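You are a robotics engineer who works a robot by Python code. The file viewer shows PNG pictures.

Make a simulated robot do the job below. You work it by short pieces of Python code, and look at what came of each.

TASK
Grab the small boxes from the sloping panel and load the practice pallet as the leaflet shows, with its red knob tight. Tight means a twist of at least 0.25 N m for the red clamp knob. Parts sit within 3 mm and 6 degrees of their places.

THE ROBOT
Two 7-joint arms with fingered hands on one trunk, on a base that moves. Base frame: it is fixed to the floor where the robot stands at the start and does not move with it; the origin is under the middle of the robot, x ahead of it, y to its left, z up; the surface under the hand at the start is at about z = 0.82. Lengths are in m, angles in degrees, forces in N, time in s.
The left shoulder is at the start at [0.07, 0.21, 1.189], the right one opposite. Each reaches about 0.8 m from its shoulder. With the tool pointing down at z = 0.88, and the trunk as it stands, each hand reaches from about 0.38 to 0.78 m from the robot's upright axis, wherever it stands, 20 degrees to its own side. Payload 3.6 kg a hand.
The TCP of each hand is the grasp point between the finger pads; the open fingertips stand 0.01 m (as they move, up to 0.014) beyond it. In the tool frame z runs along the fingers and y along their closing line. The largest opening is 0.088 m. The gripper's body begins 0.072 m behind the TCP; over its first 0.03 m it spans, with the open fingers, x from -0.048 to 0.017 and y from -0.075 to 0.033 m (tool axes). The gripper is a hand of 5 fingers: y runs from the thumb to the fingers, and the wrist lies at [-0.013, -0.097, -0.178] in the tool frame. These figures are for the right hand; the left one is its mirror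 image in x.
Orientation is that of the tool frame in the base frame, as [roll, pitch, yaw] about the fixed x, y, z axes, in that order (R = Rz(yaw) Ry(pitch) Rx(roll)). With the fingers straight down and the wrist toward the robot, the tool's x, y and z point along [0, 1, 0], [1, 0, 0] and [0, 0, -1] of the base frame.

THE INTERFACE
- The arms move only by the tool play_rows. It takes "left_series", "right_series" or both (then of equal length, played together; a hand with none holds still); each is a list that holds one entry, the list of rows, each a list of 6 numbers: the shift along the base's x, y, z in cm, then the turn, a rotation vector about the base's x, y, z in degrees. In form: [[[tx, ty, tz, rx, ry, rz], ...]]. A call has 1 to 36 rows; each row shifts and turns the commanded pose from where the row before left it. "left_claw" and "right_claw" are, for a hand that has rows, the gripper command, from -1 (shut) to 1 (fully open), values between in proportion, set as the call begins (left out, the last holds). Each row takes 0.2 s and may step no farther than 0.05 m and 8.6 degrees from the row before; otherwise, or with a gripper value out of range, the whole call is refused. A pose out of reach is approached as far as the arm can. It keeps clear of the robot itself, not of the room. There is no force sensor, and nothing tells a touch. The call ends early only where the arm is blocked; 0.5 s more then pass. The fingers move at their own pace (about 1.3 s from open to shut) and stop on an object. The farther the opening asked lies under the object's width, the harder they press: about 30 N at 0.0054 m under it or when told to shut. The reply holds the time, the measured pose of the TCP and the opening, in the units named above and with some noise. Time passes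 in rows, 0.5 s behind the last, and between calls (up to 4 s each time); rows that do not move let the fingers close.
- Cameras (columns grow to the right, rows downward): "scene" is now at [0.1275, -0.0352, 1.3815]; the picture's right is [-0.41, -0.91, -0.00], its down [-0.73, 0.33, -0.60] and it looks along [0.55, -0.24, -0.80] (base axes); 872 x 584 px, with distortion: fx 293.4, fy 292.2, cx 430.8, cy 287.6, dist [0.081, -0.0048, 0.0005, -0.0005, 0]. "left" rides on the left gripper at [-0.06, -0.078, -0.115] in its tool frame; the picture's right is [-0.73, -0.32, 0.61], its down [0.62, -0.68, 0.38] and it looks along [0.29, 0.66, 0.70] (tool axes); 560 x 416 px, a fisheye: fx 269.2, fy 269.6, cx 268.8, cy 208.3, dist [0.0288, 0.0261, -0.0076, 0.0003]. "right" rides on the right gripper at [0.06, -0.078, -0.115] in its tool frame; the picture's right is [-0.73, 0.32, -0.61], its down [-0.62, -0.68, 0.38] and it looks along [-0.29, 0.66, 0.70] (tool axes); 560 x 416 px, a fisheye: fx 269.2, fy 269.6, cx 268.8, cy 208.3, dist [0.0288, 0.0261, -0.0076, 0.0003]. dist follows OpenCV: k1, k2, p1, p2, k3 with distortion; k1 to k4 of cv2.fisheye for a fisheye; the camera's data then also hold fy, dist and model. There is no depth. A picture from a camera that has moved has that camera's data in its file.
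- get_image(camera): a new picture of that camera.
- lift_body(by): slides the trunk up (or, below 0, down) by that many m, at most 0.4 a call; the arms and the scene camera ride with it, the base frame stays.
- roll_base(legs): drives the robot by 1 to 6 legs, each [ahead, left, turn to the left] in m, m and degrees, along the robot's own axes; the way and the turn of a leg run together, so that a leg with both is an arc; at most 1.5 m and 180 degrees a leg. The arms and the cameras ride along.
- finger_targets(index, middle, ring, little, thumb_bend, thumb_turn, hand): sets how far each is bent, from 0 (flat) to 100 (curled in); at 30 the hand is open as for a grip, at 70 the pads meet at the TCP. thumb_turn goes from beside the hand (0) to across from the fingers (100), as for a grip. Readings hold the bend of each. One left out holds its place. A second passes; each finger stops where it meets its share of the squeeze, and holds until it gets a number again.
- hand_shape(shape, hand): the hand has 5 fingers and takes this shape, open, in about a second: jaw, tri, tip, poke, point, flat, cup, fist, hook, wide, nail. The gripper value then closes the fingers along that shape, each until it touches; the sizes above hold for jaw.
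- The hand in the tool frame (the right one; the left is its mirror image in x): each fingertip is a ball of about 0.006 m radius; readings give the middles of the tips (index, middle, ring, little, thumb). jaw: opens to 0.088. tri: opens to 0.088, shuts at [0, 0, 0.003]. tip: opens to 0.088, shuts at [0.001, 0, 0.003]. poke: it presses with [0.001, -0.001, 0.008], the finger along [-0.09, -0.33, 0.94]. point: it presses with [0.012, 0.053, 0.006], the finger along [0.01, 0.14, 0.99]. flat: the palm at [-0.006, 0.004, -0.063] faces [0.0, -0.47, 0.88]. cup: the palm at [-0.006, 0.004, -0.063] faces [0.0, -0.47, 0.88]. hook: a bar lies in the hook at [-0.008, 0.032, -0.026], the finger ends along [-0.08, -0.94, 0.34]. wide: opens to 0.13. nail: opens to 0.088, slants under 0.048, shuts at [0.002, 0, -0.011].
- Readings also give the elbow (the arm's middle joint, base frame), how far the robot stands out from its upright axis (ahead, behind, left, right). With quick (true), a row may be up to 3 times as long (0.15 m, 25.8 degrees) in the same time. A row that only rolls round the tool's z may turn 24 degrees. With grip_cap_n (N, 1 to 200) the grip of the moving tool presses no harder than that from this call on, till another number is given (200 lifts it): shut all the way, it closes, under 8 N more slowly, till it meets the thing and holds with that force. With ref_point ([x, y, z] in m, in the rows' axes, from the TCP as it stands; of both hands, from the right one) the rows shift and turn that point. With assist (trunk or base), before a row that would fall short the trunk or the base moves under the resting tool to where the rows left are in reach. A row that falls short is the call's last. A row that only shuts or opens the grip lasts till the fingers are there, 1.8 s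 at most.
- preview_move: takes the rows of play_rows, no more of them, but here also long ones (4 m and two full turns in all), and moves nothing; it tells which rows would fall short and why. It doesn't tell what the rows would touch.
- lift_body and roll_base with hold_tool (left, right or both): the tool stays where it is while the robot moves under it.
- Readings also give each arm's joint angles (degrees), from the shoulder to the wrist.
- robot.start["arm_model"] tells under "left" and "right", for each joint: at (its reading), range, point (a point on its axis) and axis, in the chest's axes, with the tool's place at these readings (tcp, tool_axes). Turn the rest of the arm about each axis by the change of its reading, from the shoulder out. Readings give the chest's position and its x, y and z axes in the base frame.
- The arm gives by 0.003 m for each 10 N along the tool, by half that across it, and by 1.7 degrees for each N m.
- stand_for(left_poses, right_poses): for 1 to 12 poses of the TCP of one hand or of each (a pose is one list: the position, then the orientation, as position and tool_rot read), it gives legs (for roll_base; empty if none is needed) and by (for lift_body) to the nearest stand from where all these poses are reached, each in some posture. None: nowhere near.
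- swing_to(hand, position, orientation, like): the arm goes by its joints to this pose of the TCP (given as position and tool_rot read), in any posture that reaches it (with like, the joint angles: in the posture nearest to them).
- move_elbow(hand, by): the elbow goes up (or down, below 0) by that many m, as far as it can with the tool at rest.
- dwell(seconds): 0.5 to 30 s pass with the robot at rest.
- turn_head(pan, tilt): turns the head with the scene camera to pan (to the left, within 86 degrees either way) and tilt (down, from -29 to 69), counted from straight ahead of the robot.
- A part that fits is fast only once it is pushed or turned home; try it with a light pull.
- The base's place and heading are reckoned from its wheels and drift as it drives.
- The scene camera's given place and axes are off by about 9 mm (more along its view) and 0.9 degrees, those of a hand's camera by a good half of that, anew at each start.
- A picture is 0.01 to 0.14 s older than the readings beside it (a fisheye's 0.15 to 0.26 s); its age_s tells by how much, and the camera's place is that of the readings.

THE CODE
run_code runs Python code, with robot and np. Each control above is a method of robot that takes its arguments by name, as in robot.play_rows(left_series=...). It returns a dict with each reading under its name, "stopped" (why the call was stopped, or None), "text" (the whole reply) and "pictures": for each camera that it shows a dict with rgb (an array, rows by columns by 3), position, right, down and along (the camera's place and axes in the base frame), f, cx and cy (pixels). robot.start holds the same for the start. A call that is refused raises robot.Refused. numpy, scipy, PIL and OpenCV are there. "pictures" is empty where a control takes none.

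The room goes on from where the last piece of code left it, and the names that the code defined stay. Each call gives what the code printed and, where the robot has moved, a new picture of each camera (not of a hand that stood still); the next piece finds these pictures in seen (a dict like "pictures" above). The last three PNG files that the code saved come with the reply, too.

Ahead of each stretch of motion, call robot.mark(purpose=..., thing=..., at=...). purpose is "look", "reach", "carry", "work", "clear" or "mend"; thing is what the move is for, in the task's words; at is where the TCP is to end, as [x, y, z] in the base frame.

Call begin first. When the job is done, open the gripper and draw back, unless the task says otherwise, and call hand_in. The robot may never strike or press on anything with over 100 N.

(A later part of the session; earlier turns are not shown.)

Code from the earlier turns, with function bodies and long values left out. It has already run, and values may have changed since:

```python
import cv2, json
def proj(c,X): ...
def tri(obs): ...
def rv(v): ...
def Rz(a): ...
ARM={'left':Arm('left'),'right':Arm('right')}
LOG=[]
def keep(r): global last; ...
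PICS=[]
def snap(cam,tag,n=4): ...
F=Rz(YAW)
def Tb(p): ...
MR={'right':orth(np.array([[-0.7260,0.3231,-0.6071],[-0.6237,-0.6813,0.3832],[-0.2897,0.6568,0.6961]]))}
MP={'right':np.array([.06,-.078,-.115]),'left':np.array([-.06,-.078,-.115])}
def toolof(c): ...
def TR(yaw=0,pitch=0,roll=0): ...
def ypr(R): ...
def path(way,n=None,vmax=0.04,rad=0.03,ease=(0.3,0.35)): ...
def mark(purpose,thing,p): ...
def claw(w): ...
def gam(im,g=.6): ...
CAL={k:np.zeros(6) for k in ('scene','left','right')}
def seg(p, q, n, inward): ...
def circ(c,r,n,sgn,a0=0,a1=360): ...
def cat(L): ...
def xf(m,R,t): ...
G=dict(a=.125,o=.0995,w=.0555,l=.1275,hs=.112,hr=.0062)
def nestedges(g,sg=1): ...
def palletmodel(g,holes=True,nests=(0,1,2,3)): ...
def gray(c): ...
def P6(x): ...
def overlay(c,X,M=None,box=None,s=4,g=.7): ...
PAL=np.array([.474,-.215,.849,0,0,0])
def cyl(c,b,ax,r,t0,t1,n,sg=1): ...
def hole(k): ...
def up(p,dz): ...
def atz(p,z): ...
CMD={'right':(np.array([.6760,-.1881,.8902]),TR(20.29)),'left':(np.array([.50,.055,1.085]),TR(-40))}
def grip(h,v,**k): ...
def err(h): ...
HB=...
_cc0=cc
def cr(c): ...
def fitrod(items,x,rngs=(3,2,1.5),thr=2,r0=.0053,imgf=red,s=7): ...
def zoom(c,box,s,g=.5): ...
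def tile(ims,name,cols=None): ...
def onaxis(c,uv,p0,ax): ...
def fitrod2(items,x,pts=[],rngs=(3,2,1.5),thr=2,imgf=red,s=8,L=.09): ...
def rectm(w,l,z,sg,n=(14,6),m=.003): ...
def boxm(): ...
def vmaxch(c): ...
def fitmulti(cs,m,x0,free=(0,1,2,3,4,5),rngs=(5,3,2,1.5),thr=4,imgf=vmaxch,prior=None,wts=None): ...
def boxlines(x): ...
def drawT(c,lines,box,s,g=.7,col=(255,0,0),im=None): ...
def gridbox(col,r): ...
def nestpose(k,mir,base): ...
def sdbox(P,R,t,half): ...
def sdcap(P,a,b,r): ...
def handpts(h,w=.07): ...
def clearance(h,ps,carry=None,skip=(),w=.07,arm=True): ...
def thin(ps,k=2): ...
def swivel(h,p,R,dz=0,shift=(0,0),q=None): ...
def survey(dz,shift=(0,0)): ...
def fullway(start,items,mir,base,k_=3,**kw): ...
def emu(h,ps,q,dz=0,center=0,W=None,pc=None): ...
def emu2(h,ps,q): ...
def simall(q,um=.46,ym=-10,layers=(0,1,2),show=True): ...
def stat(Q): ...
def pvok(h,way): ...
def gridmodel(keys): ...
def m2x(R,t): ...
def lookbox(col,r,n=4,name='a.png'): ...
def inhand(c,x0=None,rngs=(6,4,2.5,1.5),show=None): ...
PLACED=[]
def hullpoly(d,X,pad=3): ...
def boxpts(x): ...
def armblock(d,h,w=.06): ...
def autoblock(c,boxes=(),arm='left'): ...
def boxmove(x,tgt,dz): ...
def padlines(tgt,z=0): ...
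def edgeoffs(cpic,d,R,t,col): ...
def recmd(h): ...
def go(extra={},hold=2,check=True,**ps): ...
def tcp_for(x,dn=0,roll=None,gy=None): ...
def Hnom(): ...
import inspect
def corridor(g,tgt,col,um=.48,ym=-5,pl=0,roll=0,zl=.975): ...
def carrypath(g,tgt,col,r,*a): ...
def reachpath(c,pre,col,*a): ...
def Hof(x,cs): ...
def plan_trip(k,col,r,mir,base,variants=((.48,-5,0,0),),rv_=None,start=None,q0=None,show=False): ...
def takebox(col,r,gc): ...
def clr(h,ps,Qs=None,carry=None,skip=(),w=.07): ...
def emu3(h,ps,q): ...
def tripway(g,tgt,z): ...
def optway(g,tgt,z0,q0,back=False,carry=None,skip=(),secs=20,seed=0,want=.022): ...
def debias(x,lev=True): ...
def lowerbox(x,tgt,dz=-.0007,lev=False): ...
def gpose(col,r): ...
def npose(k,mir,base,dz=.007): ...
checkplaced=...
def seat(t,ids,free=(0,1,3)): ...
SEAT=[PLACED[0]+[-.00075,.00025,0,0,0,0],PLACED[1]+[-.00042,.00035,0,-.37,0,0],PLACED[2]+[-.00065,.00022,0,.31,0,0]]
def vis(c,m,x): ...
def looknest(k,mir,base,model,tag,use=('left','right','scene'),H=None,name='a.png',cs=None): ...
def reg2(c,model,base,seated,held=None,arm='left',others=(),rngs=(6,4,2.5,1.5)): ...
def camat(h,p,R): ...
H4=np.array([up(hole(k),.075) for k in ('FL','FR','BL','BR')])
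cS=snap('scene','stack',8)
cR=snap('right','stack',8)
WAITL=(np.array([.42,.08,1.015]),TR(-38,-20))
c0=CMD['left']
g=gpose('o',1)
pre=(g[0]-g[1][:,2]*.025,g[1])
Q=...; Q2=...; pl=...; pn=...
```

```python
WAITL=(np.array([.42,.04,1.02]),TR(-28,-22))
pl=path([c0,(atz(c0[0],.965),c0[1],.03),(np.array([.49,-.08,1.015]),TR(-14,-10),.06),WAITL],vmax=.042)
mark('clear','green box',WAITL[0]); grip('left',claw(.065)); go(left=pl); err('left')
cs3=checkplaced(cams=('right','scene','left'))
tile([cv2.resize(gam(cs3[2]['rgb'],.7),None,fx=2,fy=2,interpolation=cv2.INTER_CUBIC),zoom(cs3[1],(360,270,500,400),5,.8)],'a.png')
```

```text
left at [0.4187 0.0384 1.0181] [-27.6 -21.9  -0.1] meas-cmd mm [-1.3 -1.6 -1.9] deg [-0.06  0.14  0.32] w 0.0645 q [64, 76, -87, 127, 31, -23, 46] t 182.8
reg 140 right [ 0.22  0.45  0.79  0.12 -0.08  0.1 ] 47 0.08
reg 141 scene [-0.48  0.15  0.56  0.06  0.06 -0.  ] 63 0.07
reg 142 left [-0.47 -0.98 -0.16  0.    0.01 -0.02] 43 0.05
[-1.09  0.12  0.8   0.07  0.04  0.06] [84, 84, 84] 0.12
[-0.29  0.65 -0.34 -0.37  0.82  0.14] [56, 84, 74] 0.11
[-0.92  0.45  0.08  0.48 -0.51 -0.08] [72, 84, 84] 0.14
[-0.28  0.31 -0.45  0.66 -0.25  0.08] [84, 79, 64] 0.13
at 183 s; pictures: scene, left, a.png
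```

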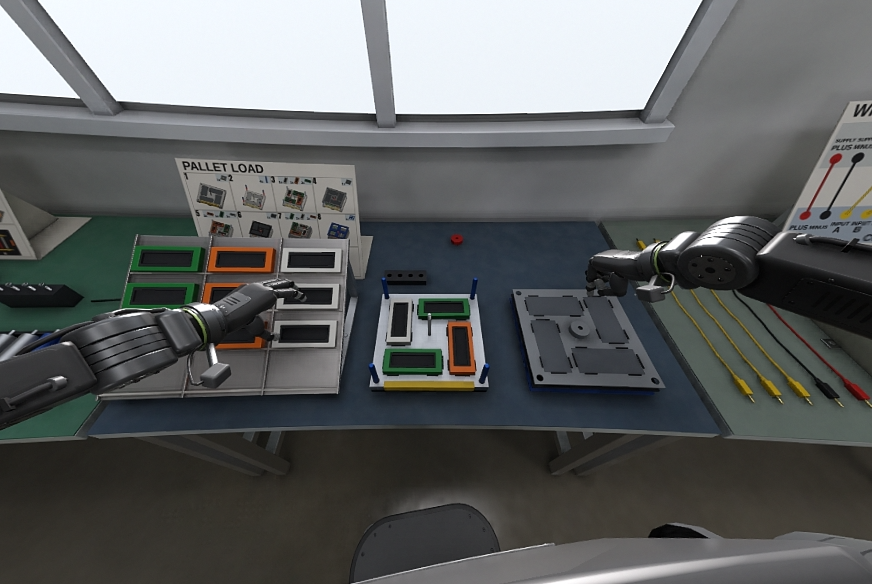

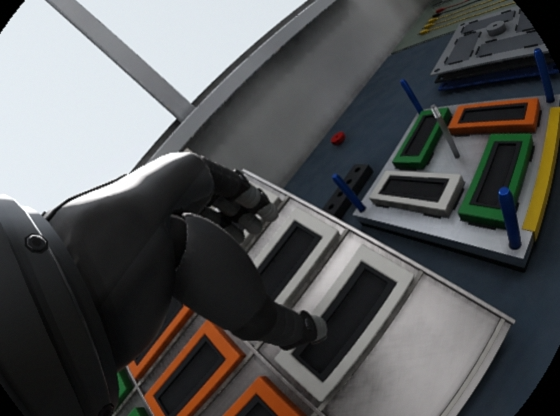

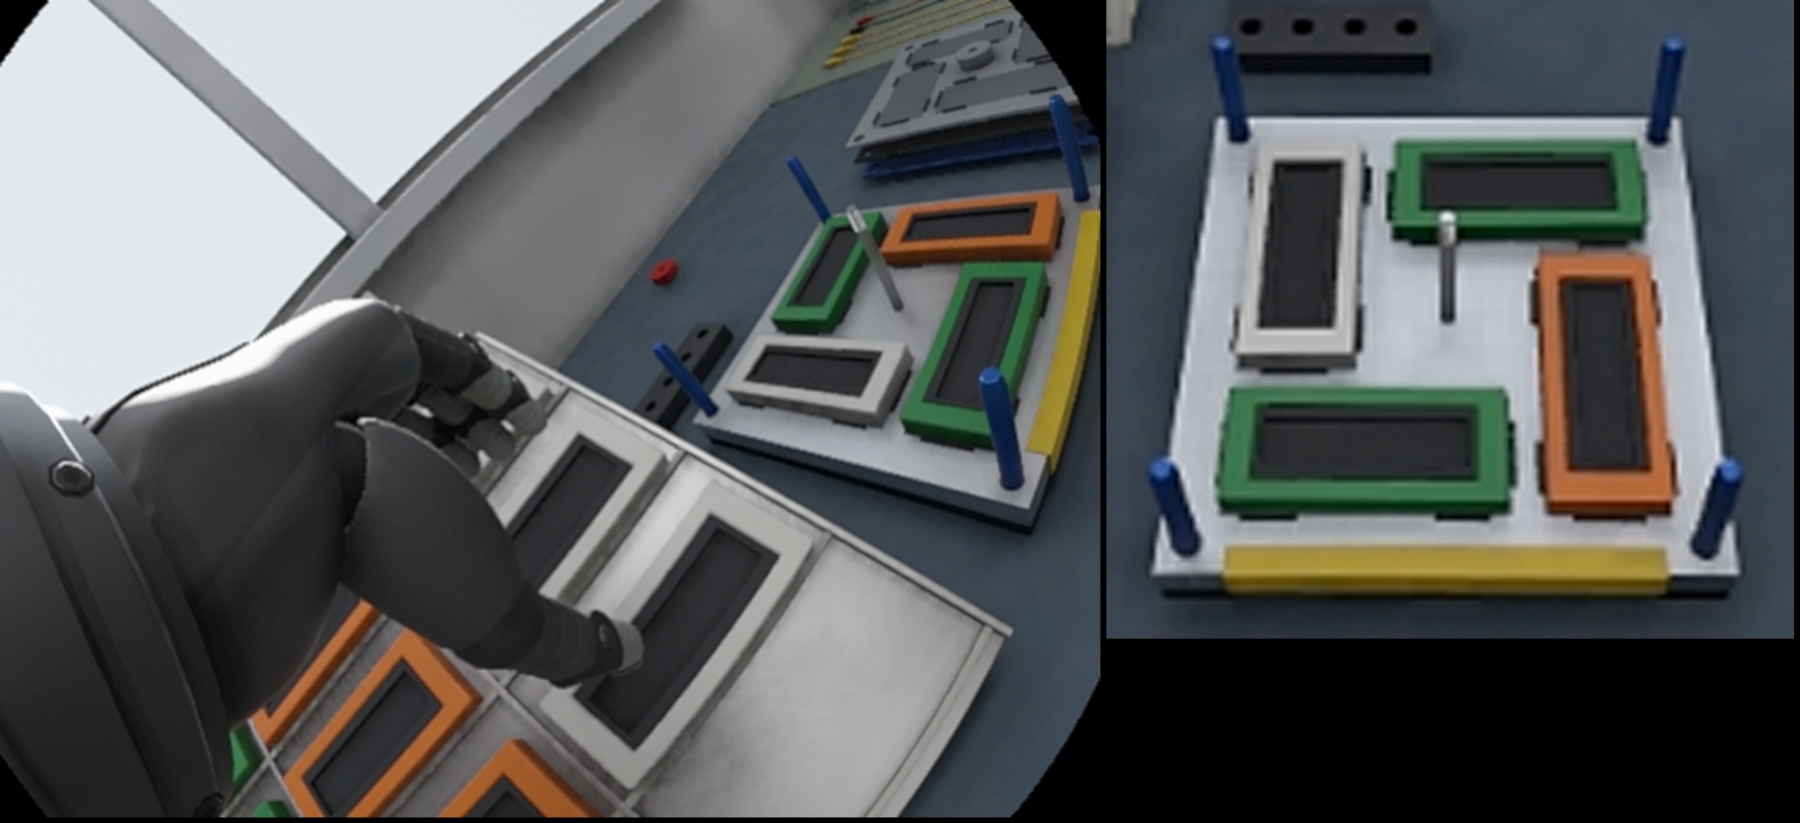

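```python
SEAT.append(PLACED[3]+[-.0003,.0003,0,.6,0,0])
def mirm(m): S=np.diag([1,-1,1.]); return m[0]@S,m[1]@S,m[2]@S
GP=dict(G); GP.update(a=.125,hr=.0072,hubr=.02,hubh=.014,bore=.005)
def platemodel(g,mir,sgn=1,parts='enh',nests=(0,1,2,3),esg=1):
    a=g['a']; L=[]
    for k in range(4):
        R=Rz(-90*k)
        if 'n' in parts and k in nests: L.append(xf(nestedges(g,sgn),R,0))
        if 'e' in parts: L.append(xf(seg([a,-a+.006,0],[a,a-.006,0],24,[-esg,0,0]),R,0))
        if 'h' in parts: L.append(xf(circ([g['hs'],g['hs'],0],g['hr'],12,esg),R,0))
    m=cat(L); return mirm(m) if mir else m
cR,cS,cL=cs3
for c in cs3: reg2(c,palletmodel(G),PAL,SEAT)
x0=np.array([.479,-.555,.871,0,0,0])
cR['block']=HB['right']; cL['block']=HB['left']; cS['block']=armblock(_cc0(cS),'right')
xp,Ms,mad,sd=fitmulti([cR,cS,cL],platemodel(GP,True),x0,rngs=(9,6,4,2.5,1.5),imgf=gray,thr=2.5)
print(xp.round(4),[int(M['ok'].sum()) for M in Ms],mad,sd)
X=xf(platemodel(GP,True),*P6(xp))[0]
tile([overlay(cr(c),X,M,s=s) for c,M,s in zip(cs3,Ms,(3,5,5))],'a.png',cols=2)
```

```text
reg 140 right [-0.35 -0.01  1.51  0.05 -0.1   0.03] 165 0.19
reg 141 scene [-0.48  0.15  0.56  0.06  0.06 -0.  ] 63 0.07
reg 142 left [-0.7  -1.06  0.   -0.07  0.21 -0.21] 161 0.24
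[ 0.4766 -0.5517  0.8705 -0.1998 -0.0979 -0.0374] [183, 235, 166] 0.24961357051037192 [0.     0.     0.0001 0.026  0.0418 0.0369]
at 183 s; pictures: a.png
```

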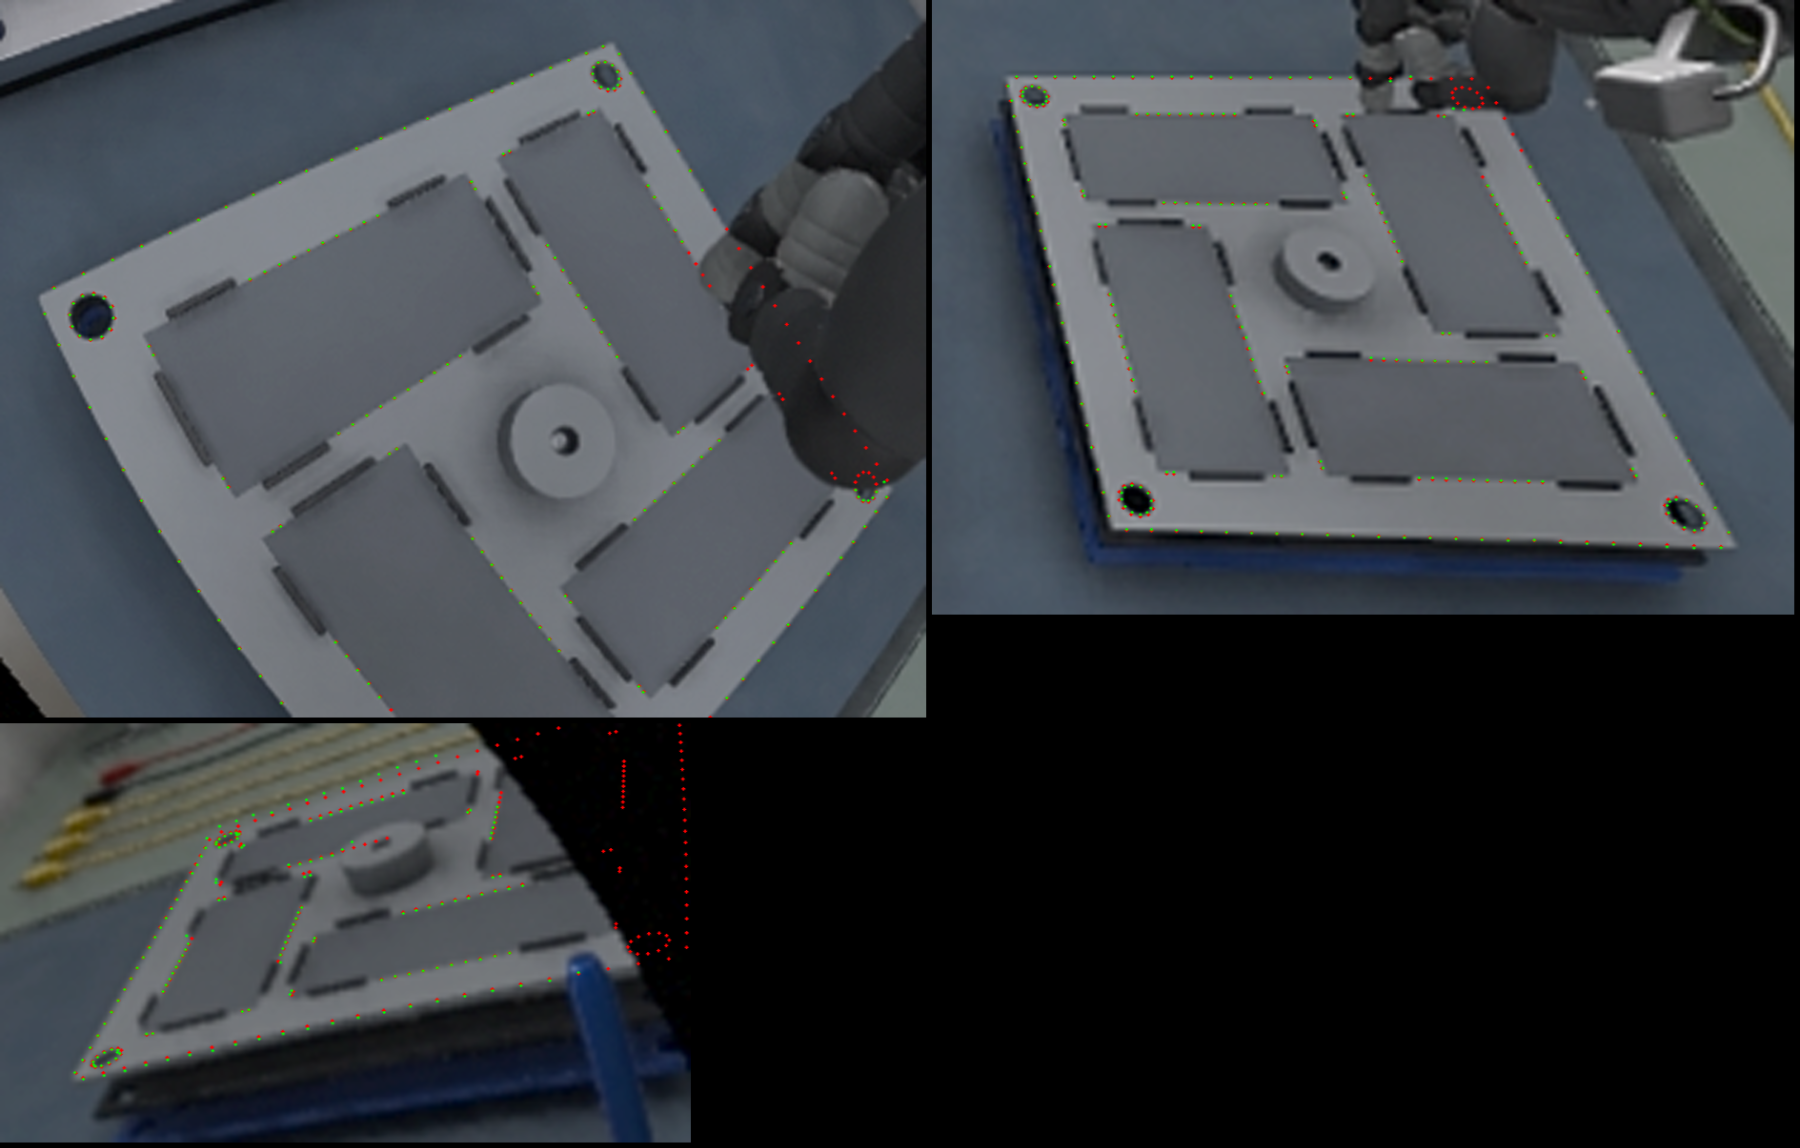

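```python
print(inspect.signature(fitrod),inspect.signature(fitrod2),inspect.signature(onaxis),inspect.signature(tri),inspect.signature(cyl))
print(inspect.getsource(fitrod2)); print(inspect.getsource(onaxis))
Rp,tp=P6(xp)
def ringl(c,r,z,n=48): 
    P=circ([c[0],c[1],z],r,n,1)[0]; return np.vstack([P,P[:1]])
def hubl(x,g):
    R,t=P6(x); return [ringl((0,0),g['hubr'],0)@R.T+t,ringl((0,0),g['hubr'],g['hubh'])@R.T+t,ringl((0,0),g['bore'],g['hubh'])@R.T+t]
def around(c,p,rad):
    u=proj(cr(c),np.array(p)[None])[0]; return (int(u[0]-rad),int(u[1]-rad),int(u[0]+rad),int(u[1]+rad))
GP.update(hubr=.0185,hubh=.0145,bore=.0047)
ims=[drawT(c,hubl(xp,GP),around(c,up(tp,.008),r),s) for c,r,s in ((cR,28,10),(cS,16,18),(cL,16,18),(PICS[122],20,14))]
ims+=[zoom(c,around(c,up(PAL[:3],.078),r),s,.7) for c,r,s in ((PICS[122],22,12),(PICS[108] if 0 else PICS[107],22,12))]
tile(ims,'a.png',cols=3)
```

```text
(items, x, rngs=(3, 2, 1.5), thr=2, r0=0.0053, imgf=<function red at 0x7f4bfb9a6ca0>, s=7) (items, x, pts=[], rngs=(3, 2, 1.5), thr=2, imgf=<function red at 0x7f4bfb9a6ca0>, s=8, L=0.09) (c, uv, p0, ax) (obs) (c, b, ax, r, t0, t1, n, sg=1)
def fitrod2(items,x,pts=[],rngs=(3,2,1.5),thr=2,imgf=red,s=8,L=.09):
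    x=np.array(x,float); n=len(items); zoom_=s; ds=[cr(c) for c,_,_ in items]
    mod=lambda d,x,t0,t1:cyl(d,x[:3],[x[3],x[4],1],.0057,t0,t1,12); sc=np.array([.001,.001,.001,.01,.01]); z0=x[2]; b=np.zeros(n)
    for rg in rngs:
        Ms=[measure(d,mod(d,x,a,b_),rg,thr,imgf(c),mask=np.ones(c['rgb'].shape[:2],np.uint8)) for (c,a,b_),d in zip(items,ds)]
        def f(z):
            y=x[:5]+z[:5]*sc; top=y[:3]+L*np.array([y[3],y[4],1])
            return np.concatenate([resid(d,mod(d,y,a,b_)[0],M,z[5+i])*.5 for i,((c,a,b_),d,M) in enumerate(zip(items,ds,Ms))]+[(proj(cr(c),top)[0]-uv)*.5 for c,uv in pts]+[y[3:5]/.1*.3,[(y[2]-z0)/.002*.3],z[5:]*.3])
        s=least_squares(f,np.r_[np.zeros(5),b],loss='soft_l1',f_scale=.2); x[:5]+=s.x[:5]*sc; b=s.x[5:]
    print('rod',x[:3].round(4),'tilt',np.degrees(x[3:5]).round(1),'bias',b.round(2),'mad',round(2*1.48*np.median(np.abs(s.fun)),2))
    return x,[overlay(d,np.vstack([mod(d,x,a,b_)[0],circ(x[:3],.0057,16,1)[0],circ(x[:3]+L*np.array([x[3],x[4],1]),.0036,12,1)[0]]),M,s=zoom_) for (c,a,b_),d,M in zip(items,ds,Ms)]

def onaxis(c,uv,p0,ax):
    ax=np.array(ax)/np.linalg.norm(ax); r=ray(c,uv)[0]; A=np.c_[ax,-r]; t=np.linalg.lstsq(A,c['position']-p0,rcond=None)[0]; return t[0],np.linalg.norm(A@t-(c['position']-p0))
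at 183 s; pictures: a.png
```

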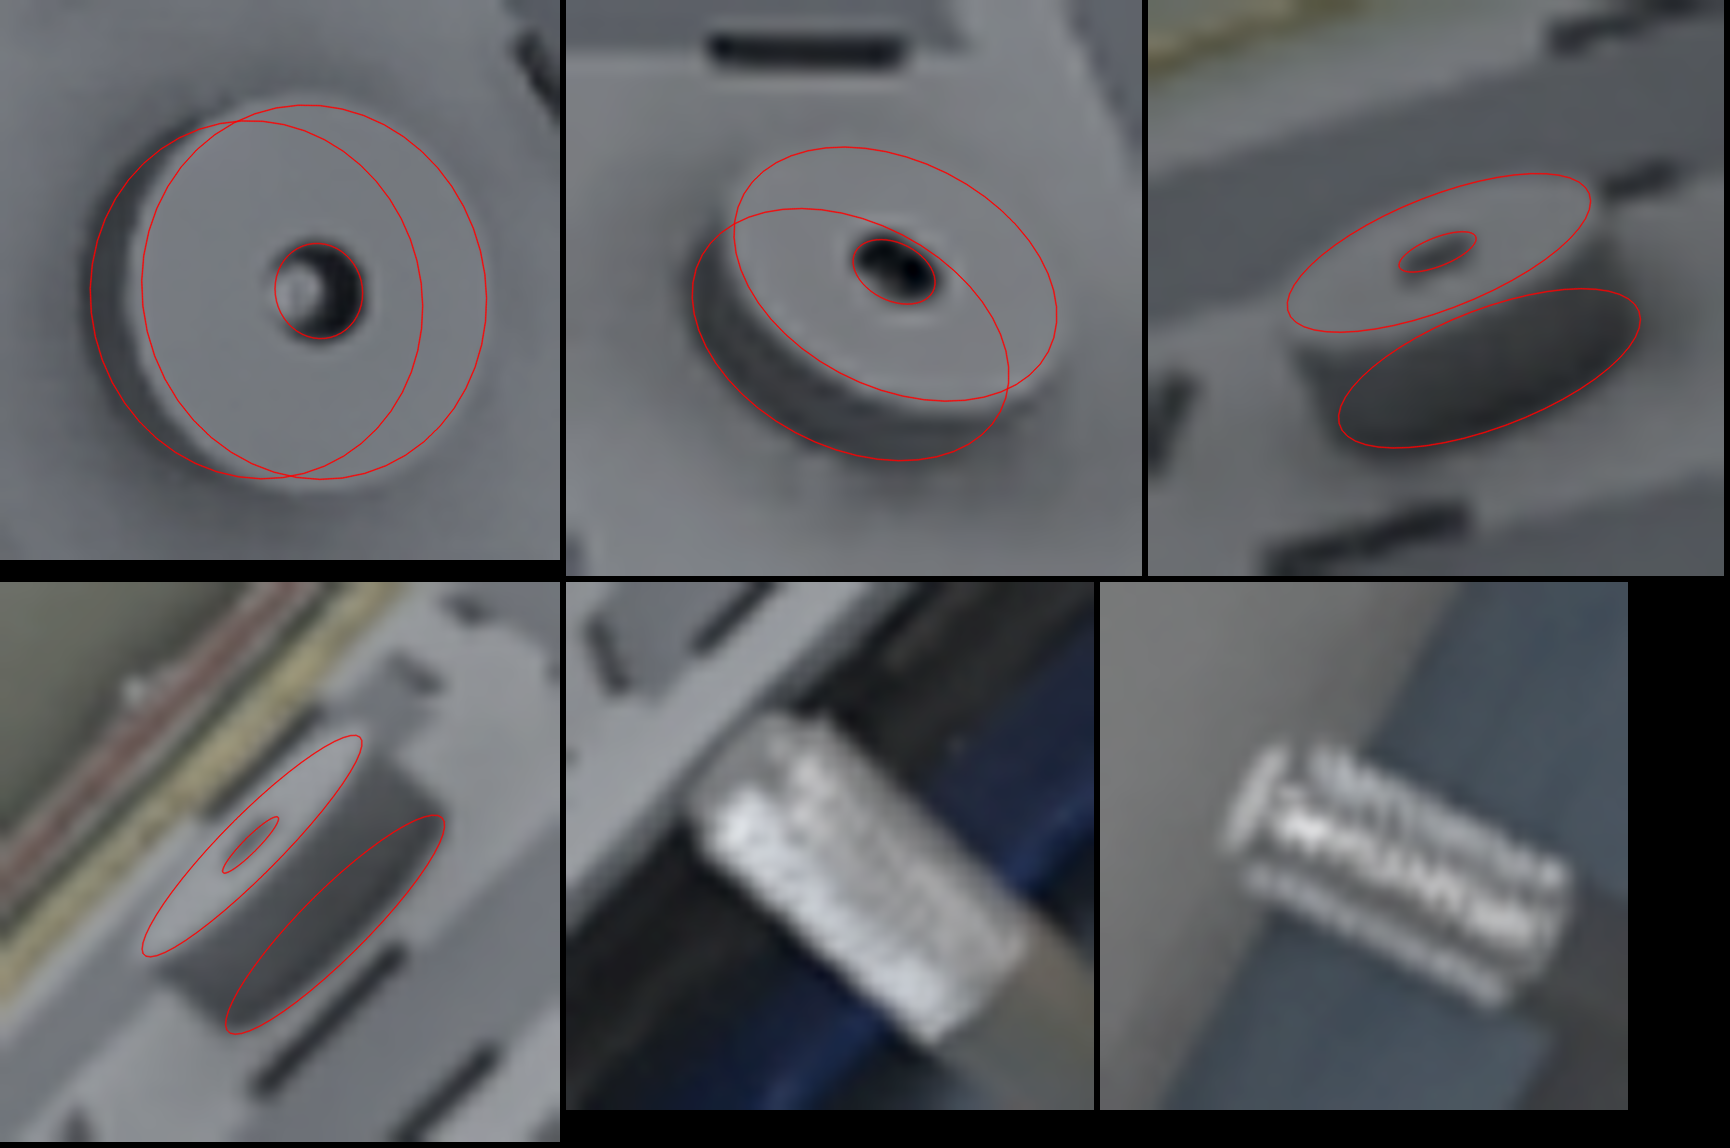

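```python
GP.update(hubr=.0193,hubh=.0136,bore=.005)
ims=[]
def rodl(p,r,h,rt): return [ringl(p[:2],r,p[2]),ringl(p[:2],rt,p[2]+h)]
for k in ('FL','FR','BL','BR','S'):
    p=PAL[:3] if k=='S' else hole(k); h=.0875 if k=='S' else .0744
    row=[]
    for c in (cL,cS,cR,PICS[122],PICS[107],PICS[135]):
        d=cr(c); u=proj(d,up(p,h)[None])[0]; Hh_,W_=c['rgb'].shape[:2]; dist=np.linalg.norm(d['position']-up(p,h)); r=int(max(6,.011/dist*280))
        if not(r<u[0]<W_-r and r<u[1]<Hh_-r): row.append(np.zeros((280,280,3),np.uint8)); continue
        im=drawT(c,rodl(p,.004 if k=='S' else .0057,h,.0035 if k=='S' else .0036)+[ringl(p[:2],.004 if k=='S' else .0057,p[2]+h-.012)],around(c,up(p,h-.004),r),max(2,140//r)); row.append(cv2.resize(im,(280,280)))
    ims+=row
tile(ims,'a.png',cols=6)
```

```text
at 183 s; pictures: a.png
```

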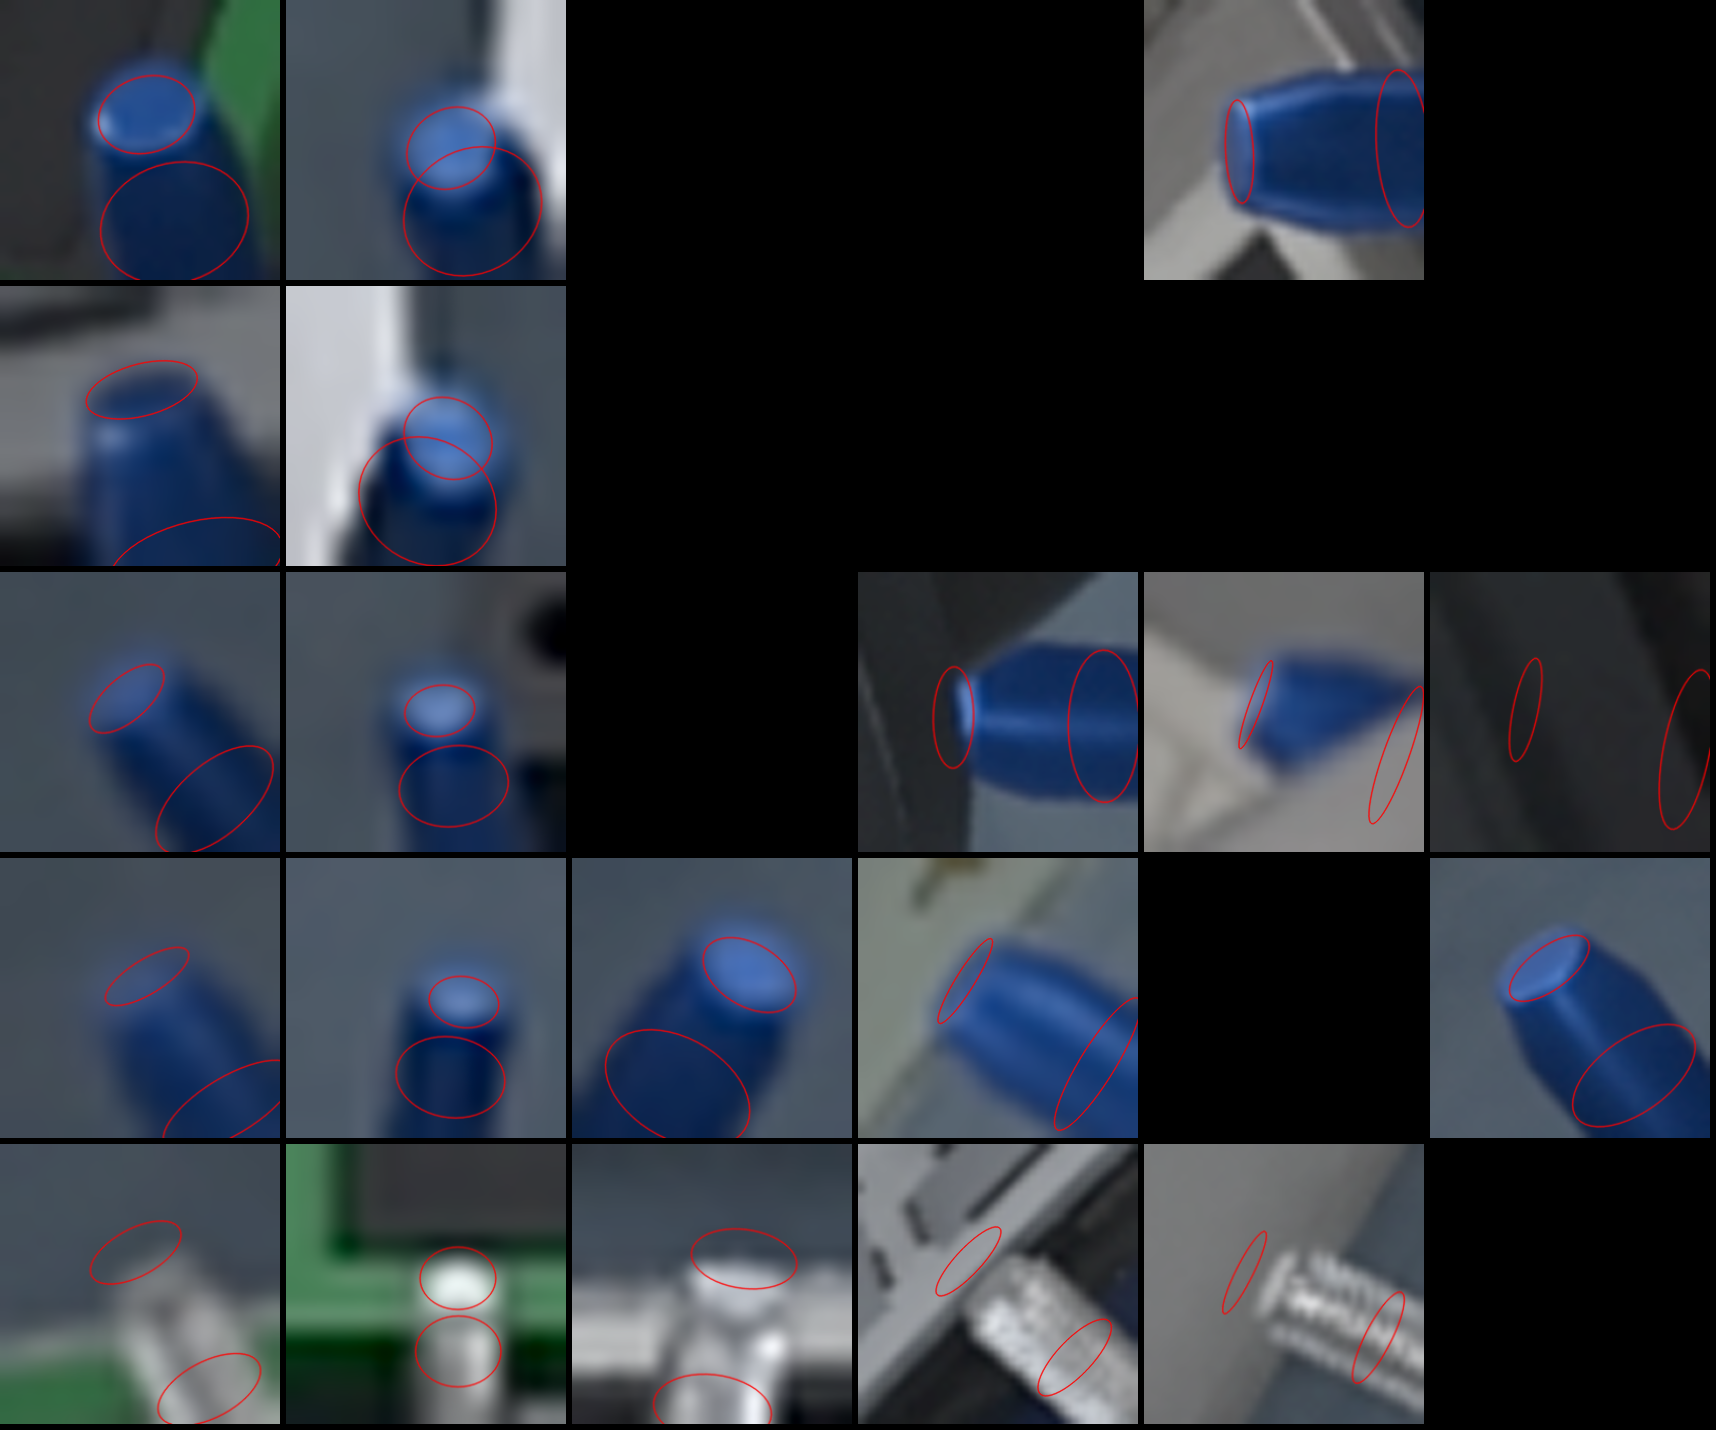

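```python
STUDH=.0845
seenT=set()
for l in LOG:
    t=np.array(l['right_fingertips']); key=(round(l['right_width'],2),round(t[2,1],2))
    if key not in seenT: seenT.add(key); print(round(l['time']),l['right_width'],(t*1e3).round(0).astype(int).tolist())
print(ARM['right'].rng.tolist()); print(last['right_joint angles'],CMD['right'][0],ypr(CMD['right'][1]))
def statH(h,Q):
    m=np.minimum(Q-ARM[h].rng[:,0],ARM[h].rng[:,1]-Q).min(0); return f"margin {m.min():.0f}(j{m.argmin()+1}) travel {np.abs(np.diff(Q,axis=0)).sum():.0f} maxstep {np.abs(np.diff(Q,axis=0)).max():.0f}"
for yaw in (-10,0,15,25,40,55,70):
    R=TR(yaw); g=(up(xp[:3],.0107),R); a=path([CMD['right'],(up(g[0],.05),R,.03),g]); b=path([g,(atz(g[0],.985),R,.03),(atz(PAL[:3],.985),R,.02),(atz(PAL[:3],.879),R)])
    Q=emu3('right',a+b[1:],last['right_joint angles']); ok=pvok('right',a+b[1:])
    print(yaw,ok[0],statH('right',Q),Q[len(a)-1].round(),Q[-1].round())
    print('     holes in right cam',proj(camat('right',*g),np.array([hole(k)-PAL[:3]+xp[:3] for k in ('FL','FR','BL','BR')])).round().tolist())
```

```text
2 0.0878 [[5, 49, 2], [-8, 51, 3], [-23, 50, 0], [-36, 48, -16], [0, -50, 1]]
4 0.0865 [[7, 48, 1], [-7, 50, 3], [-21, -6, -43], [-31, -7, -47], [0, -50, 1]]
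9 0.0392 [[7, 26, 4], [-6, 26, 4], [-21, -6, -46], [-32, -7, -52], [0, -27, 2]]
19 0.0043 [[5, -2, 0], [-8, 8, 4], [-21, -7, -52], [-30, -6, -58], [0, -8, 1]]
24 0.0029 [[5, -4, -2], [-7, 6, 3], [-22, -3, -56], [-31, -4, -60], [-1, -11, 2]]
30 0.028 [[7, 20, 4], [-7, 20, 3], [-21, -5, -46], [-30, -7, -52], [0, -21, 3]]
33 0.0071 [[6, 4, 2], [-8, 9, 3], [-22, -6, -51], [-30, -6, -56], [1, -7, 1]]
34 0.0062 [[6, 4, 2], [-8, 9, 3], [-21, -4, -55], [-30, -5, -58], [0, -9, 2]]
38 0.0333 [[7, 22, 4], [-8, 22, 2], [-21, -6, -47], [-31, -7, -51], [1, -24, 3]]
61 0.0177 [[7, 16, 4], [-7, 16, 3], [-21, -5, -47], [-30, -7, -53], [0, -19, 3]]
88 0.0205 [[7, 18, 3], [-7, 18, 4], [-21, -7, -47], [-30, -7, -53], [0, -19, 3]]
[[-66.0, 170.0], [-23.0, 147.0], [-147.0, 147.0], [2.0, 144.0], [-164.0, 164.0], [-81.0, 81.0], [-172.0, 172.0]]
[97.2, 90.6, -111.0, 118.6, 72.7, -42.0, 17.1] [ 0.47 -0.52  1.02] [25.  0.  0.]
-10 True margin 4(j6) travel 509 maxstep 14 [  80.   76. -120.  109.   24.  -42.   90.] [  85.   17. -126.   99.   40.  -71.  124.]
     holes in right cam [[-48.0, 388.0], [353.0, 462.0], [172.0, 64.0], [366.0, 210.0]]
0 True margin 5(j6) travel 489 maxstep 16 [  80.   78. -120.  107.   26.  -33.   79.] [  78.   24. -116.  101.   32.  -70.  109.]
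     holes in right cam [[-65.0, 315.0], [330.0, 490.0], [203.0, 70.0], [377.0, 235.0]]
15 True margin 14(j6) travel 487 maxstep 11 [  80.   79. -120.  103.   39.  -21.   53.] [  75.   30. -112.  103.   28.  -61.   93.]
     holes in right cam [[-52.0, 213.0], [281.0, 526.0], [245.0, 85.0], [388.0, 274.0]]
25 True margin 21(j6) travel 452 maxstep 13 [  82.   79. -122.  100.   63.  -15.   23.] [  74.   32. -111.  103.   28.  -53.   82.]
     holes in right cam [[-25.0, 159.0], [239.0, 543.0], [270.0, 99.0], [392.0, 301.0]]
40 True margin 25(j4) travel 555 maxstep 18 [  80.   78. -119.   94.  113.  -17.  -38.] [  74.   35. -109.  101.   34.  -41.   63.]
     holes in right cam [[28.0, 103.0], [160.0, 550.0], [303.0, 124.0], [393.0, 343.0]]
55 True margin 25(j4) travel 612 maxstep 20 [  77.   76. -115.   87.  134.  -28.  -71.] [  77.   36. -112.   98.   48.  -30.   40.]
     holes in right cam [[85.0, 74.0], [71.0, 523.0], [331.0, 154.0], [387.0, 387.0]]
70 True margin 23(j5) travel 615 maxstep 17 [  76.   72. -113.   80.  141.  -41.  -88.] [  84.   32. -123.   93.   78.  -18.    5.]
     holes in right cam [[139.0, 63.0], [-11.0, 454.0], [354.0, 186.0], [371.0, 432.0]]
at 183 s; pictures: scene
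```

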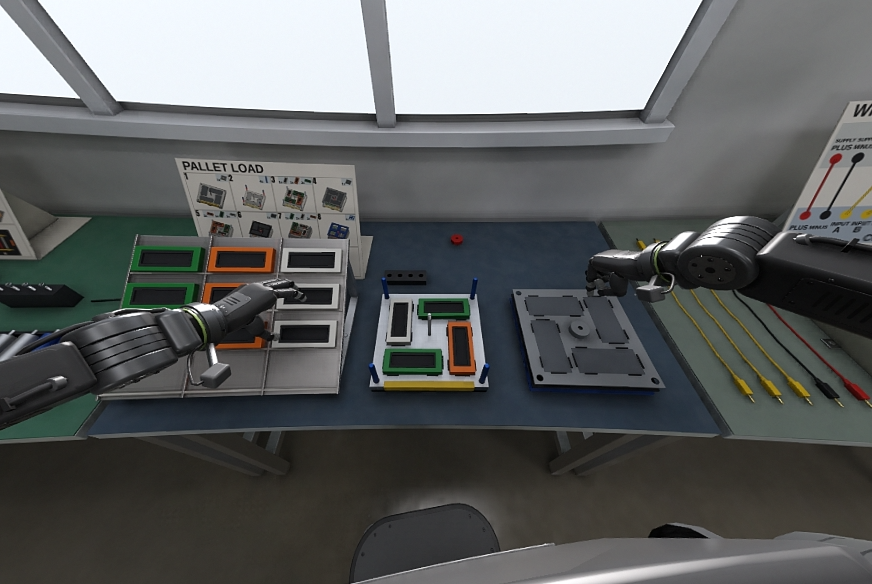

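```python
RP=TR(25); HUBZ=.0105
mark('reach','grey plate',up(xp[:3],HUBZ))
keep(robot.hand_shape(shape='tri',hand='right'))
pre=(up(xp[:3],HUBZ+.022),RP)
go(dict(right_claw=claw(.058),grip_cap_n=16),right=path([CMD['right'],(up(pre[0],.03),RP,.03),pre])); err('right')
c=snap('right','hub pre',4); c['block']=HB['right']; c['tips']=last['right_fingertips']
y,Ms,mad,sd=fitmulti([c],platemodel(GP,True),xp,rngs=(6,4,2.5,1.5),imgf=gray,thr=2.5,prior=[.003,.003,.003,.5,.3,.3])
print(((y-xp)*[1e3,1e3,1e3,1,1,1]).round(2),int(Ms[0]['ok'].sum()),mad)
p,R=toolof(c); p=Tb(p); R=F.T@R; print('to go',((up(y[:3],HUBZ)-p)*1e3).round(1),last['right_fingertips'])
tile([overlay(cr(c),xf(platemodel(GP,True),*P6(y))[0],Ms[0],box=(0,0,560,416),s=2),drawT(c,hubl(y,GP),around(c,up(y[:3],.01),60),6)],'a.png')
```

```text
right at [ 0.477  -0.5532  0.9015] [25.   0.1 -0.1] meas-cmd mm [ 0.4 -1.5 -1.6] deg [-0.15 -0.01  0.02] w 0.0597 q [82, 83, -118, 103, 67, -19, 18] t 185.2
[-1.71 -0.8  -0.68 -0.05 -0.16 -0.15] 141 0.2020434828014092
to go [ -2.1   0.7 -21.1] [[0.0071, 0.0353, 0.0029], [-0.0067, 0.0338, 0.0022], [-0.0205, -0.0057, -0.0464], [-0.0303, -0.0075, -0.0519], [0.0004, -0.0363, 0.0031]]
at 185 s; pictures: scene, right, a.png
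```

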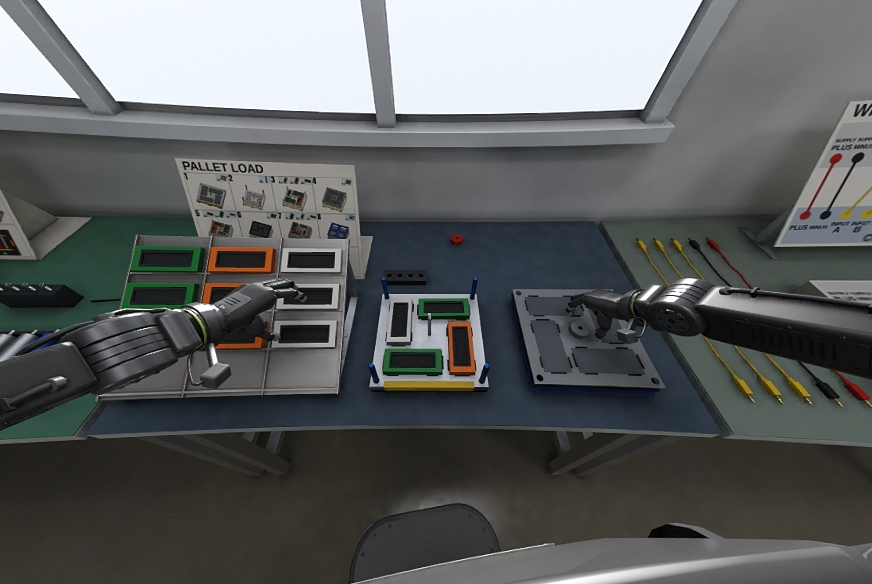

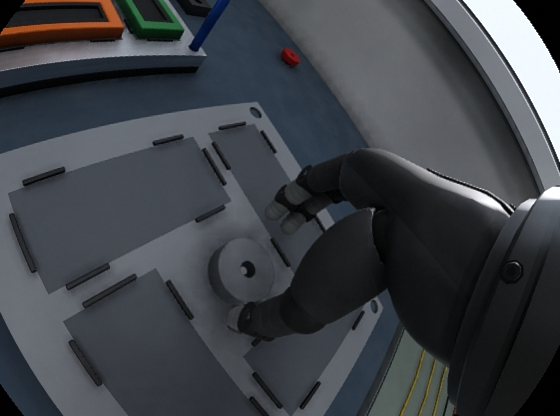

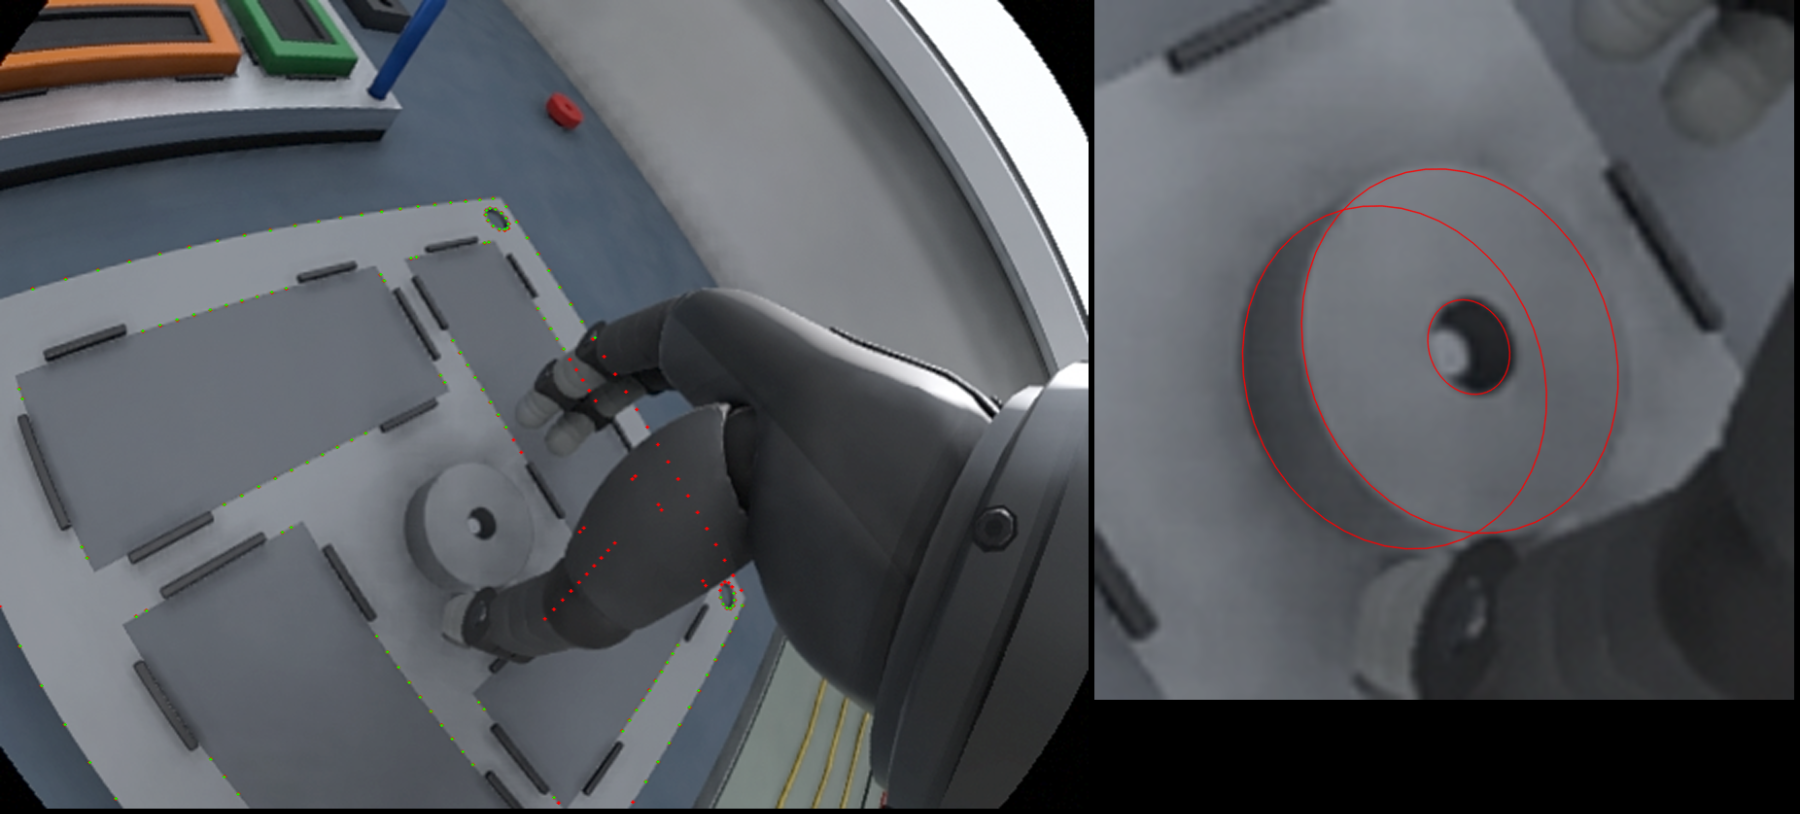

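```python
d=up(y[:3],HUBZ)-p; g=(CMD['right'][0]+d,RP)
go(dict(right_claw=claw(.049)),right=path([CMD['right'],(up(g[0],.012),RP,.004),g],n=4),hold=1)
go(dict(right_claw=-1.,grip_cap_n=16),right=[CMD['right']],hold=4); err('right'); print(last['right_fingertips'])
def plateinhand(tag,mir,x0,model=None,imgf=gray,thr=2.5,show=True):
    c=snap('right',tag,4); c['block']=HB['right']; c['tips']=last['right_fingertips']; m=platemodel(GP,mir) if model is None else model
    y,Ms,mad,sd=fitmulti([c],m,x0,rngs=(6,4,2.5,1.5),imgf=imgf,thr=thr,prior=[.003,.003,.003,1,2,2])
    p,R=toolof(c); p=Tb(p); R=F.T@R; Ry_,ty=P6(y); Hh=(R.T@Ry_,R.T@(ty-p))
    print('plate',y.round(4),int(Ms[0]['ok'].sum()),round(mad,2),'in tool mm',(Hh[1]*1e3).round(1),'tilt vs tool',m2x(RP@Hh[0],Hh[1])[3:].round(2))
    if show: tile([overlay(cr(c),xf(m,*P6(y))[0],Ms[0],box=(0,0,560,416),s=2),drawT(c,hubl(y,GP),around(c,up(y[:3],.01),70),5)],'a.png')
    return y,Hh,c
y,HP,c=plateinhand('grey held',True,xp)
```

```text
right at [ 0.4757 -0.5511  0.8815] [25.1  0.1 -0.1] meas-cmd mm [ 1.2 -0.1 -0.4] deg [-0.15 -0.01  0.08] w 0.0304 q [84, 80, -124, 102, 60, -16, 25] t 188.9
[[0.0072, 0.0211, 0.0032], [-0.0083, 0.0223, 0.0032], [-0.021, -0.0057, -0.0532], [-0.0311, -0.0059, -0.057], [0.0004, -0.0221, 0.0013]]
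plate [ 0.4754 -0.5527  0.8714 -1.9567 -0.131  -0.1612] 128 0.18 in tool mm [-1.3 -1.  10.1] tilt vs tool [-2.03 -0.11 -0.01]
at 189 s; pictures: scene, right, a.png
```

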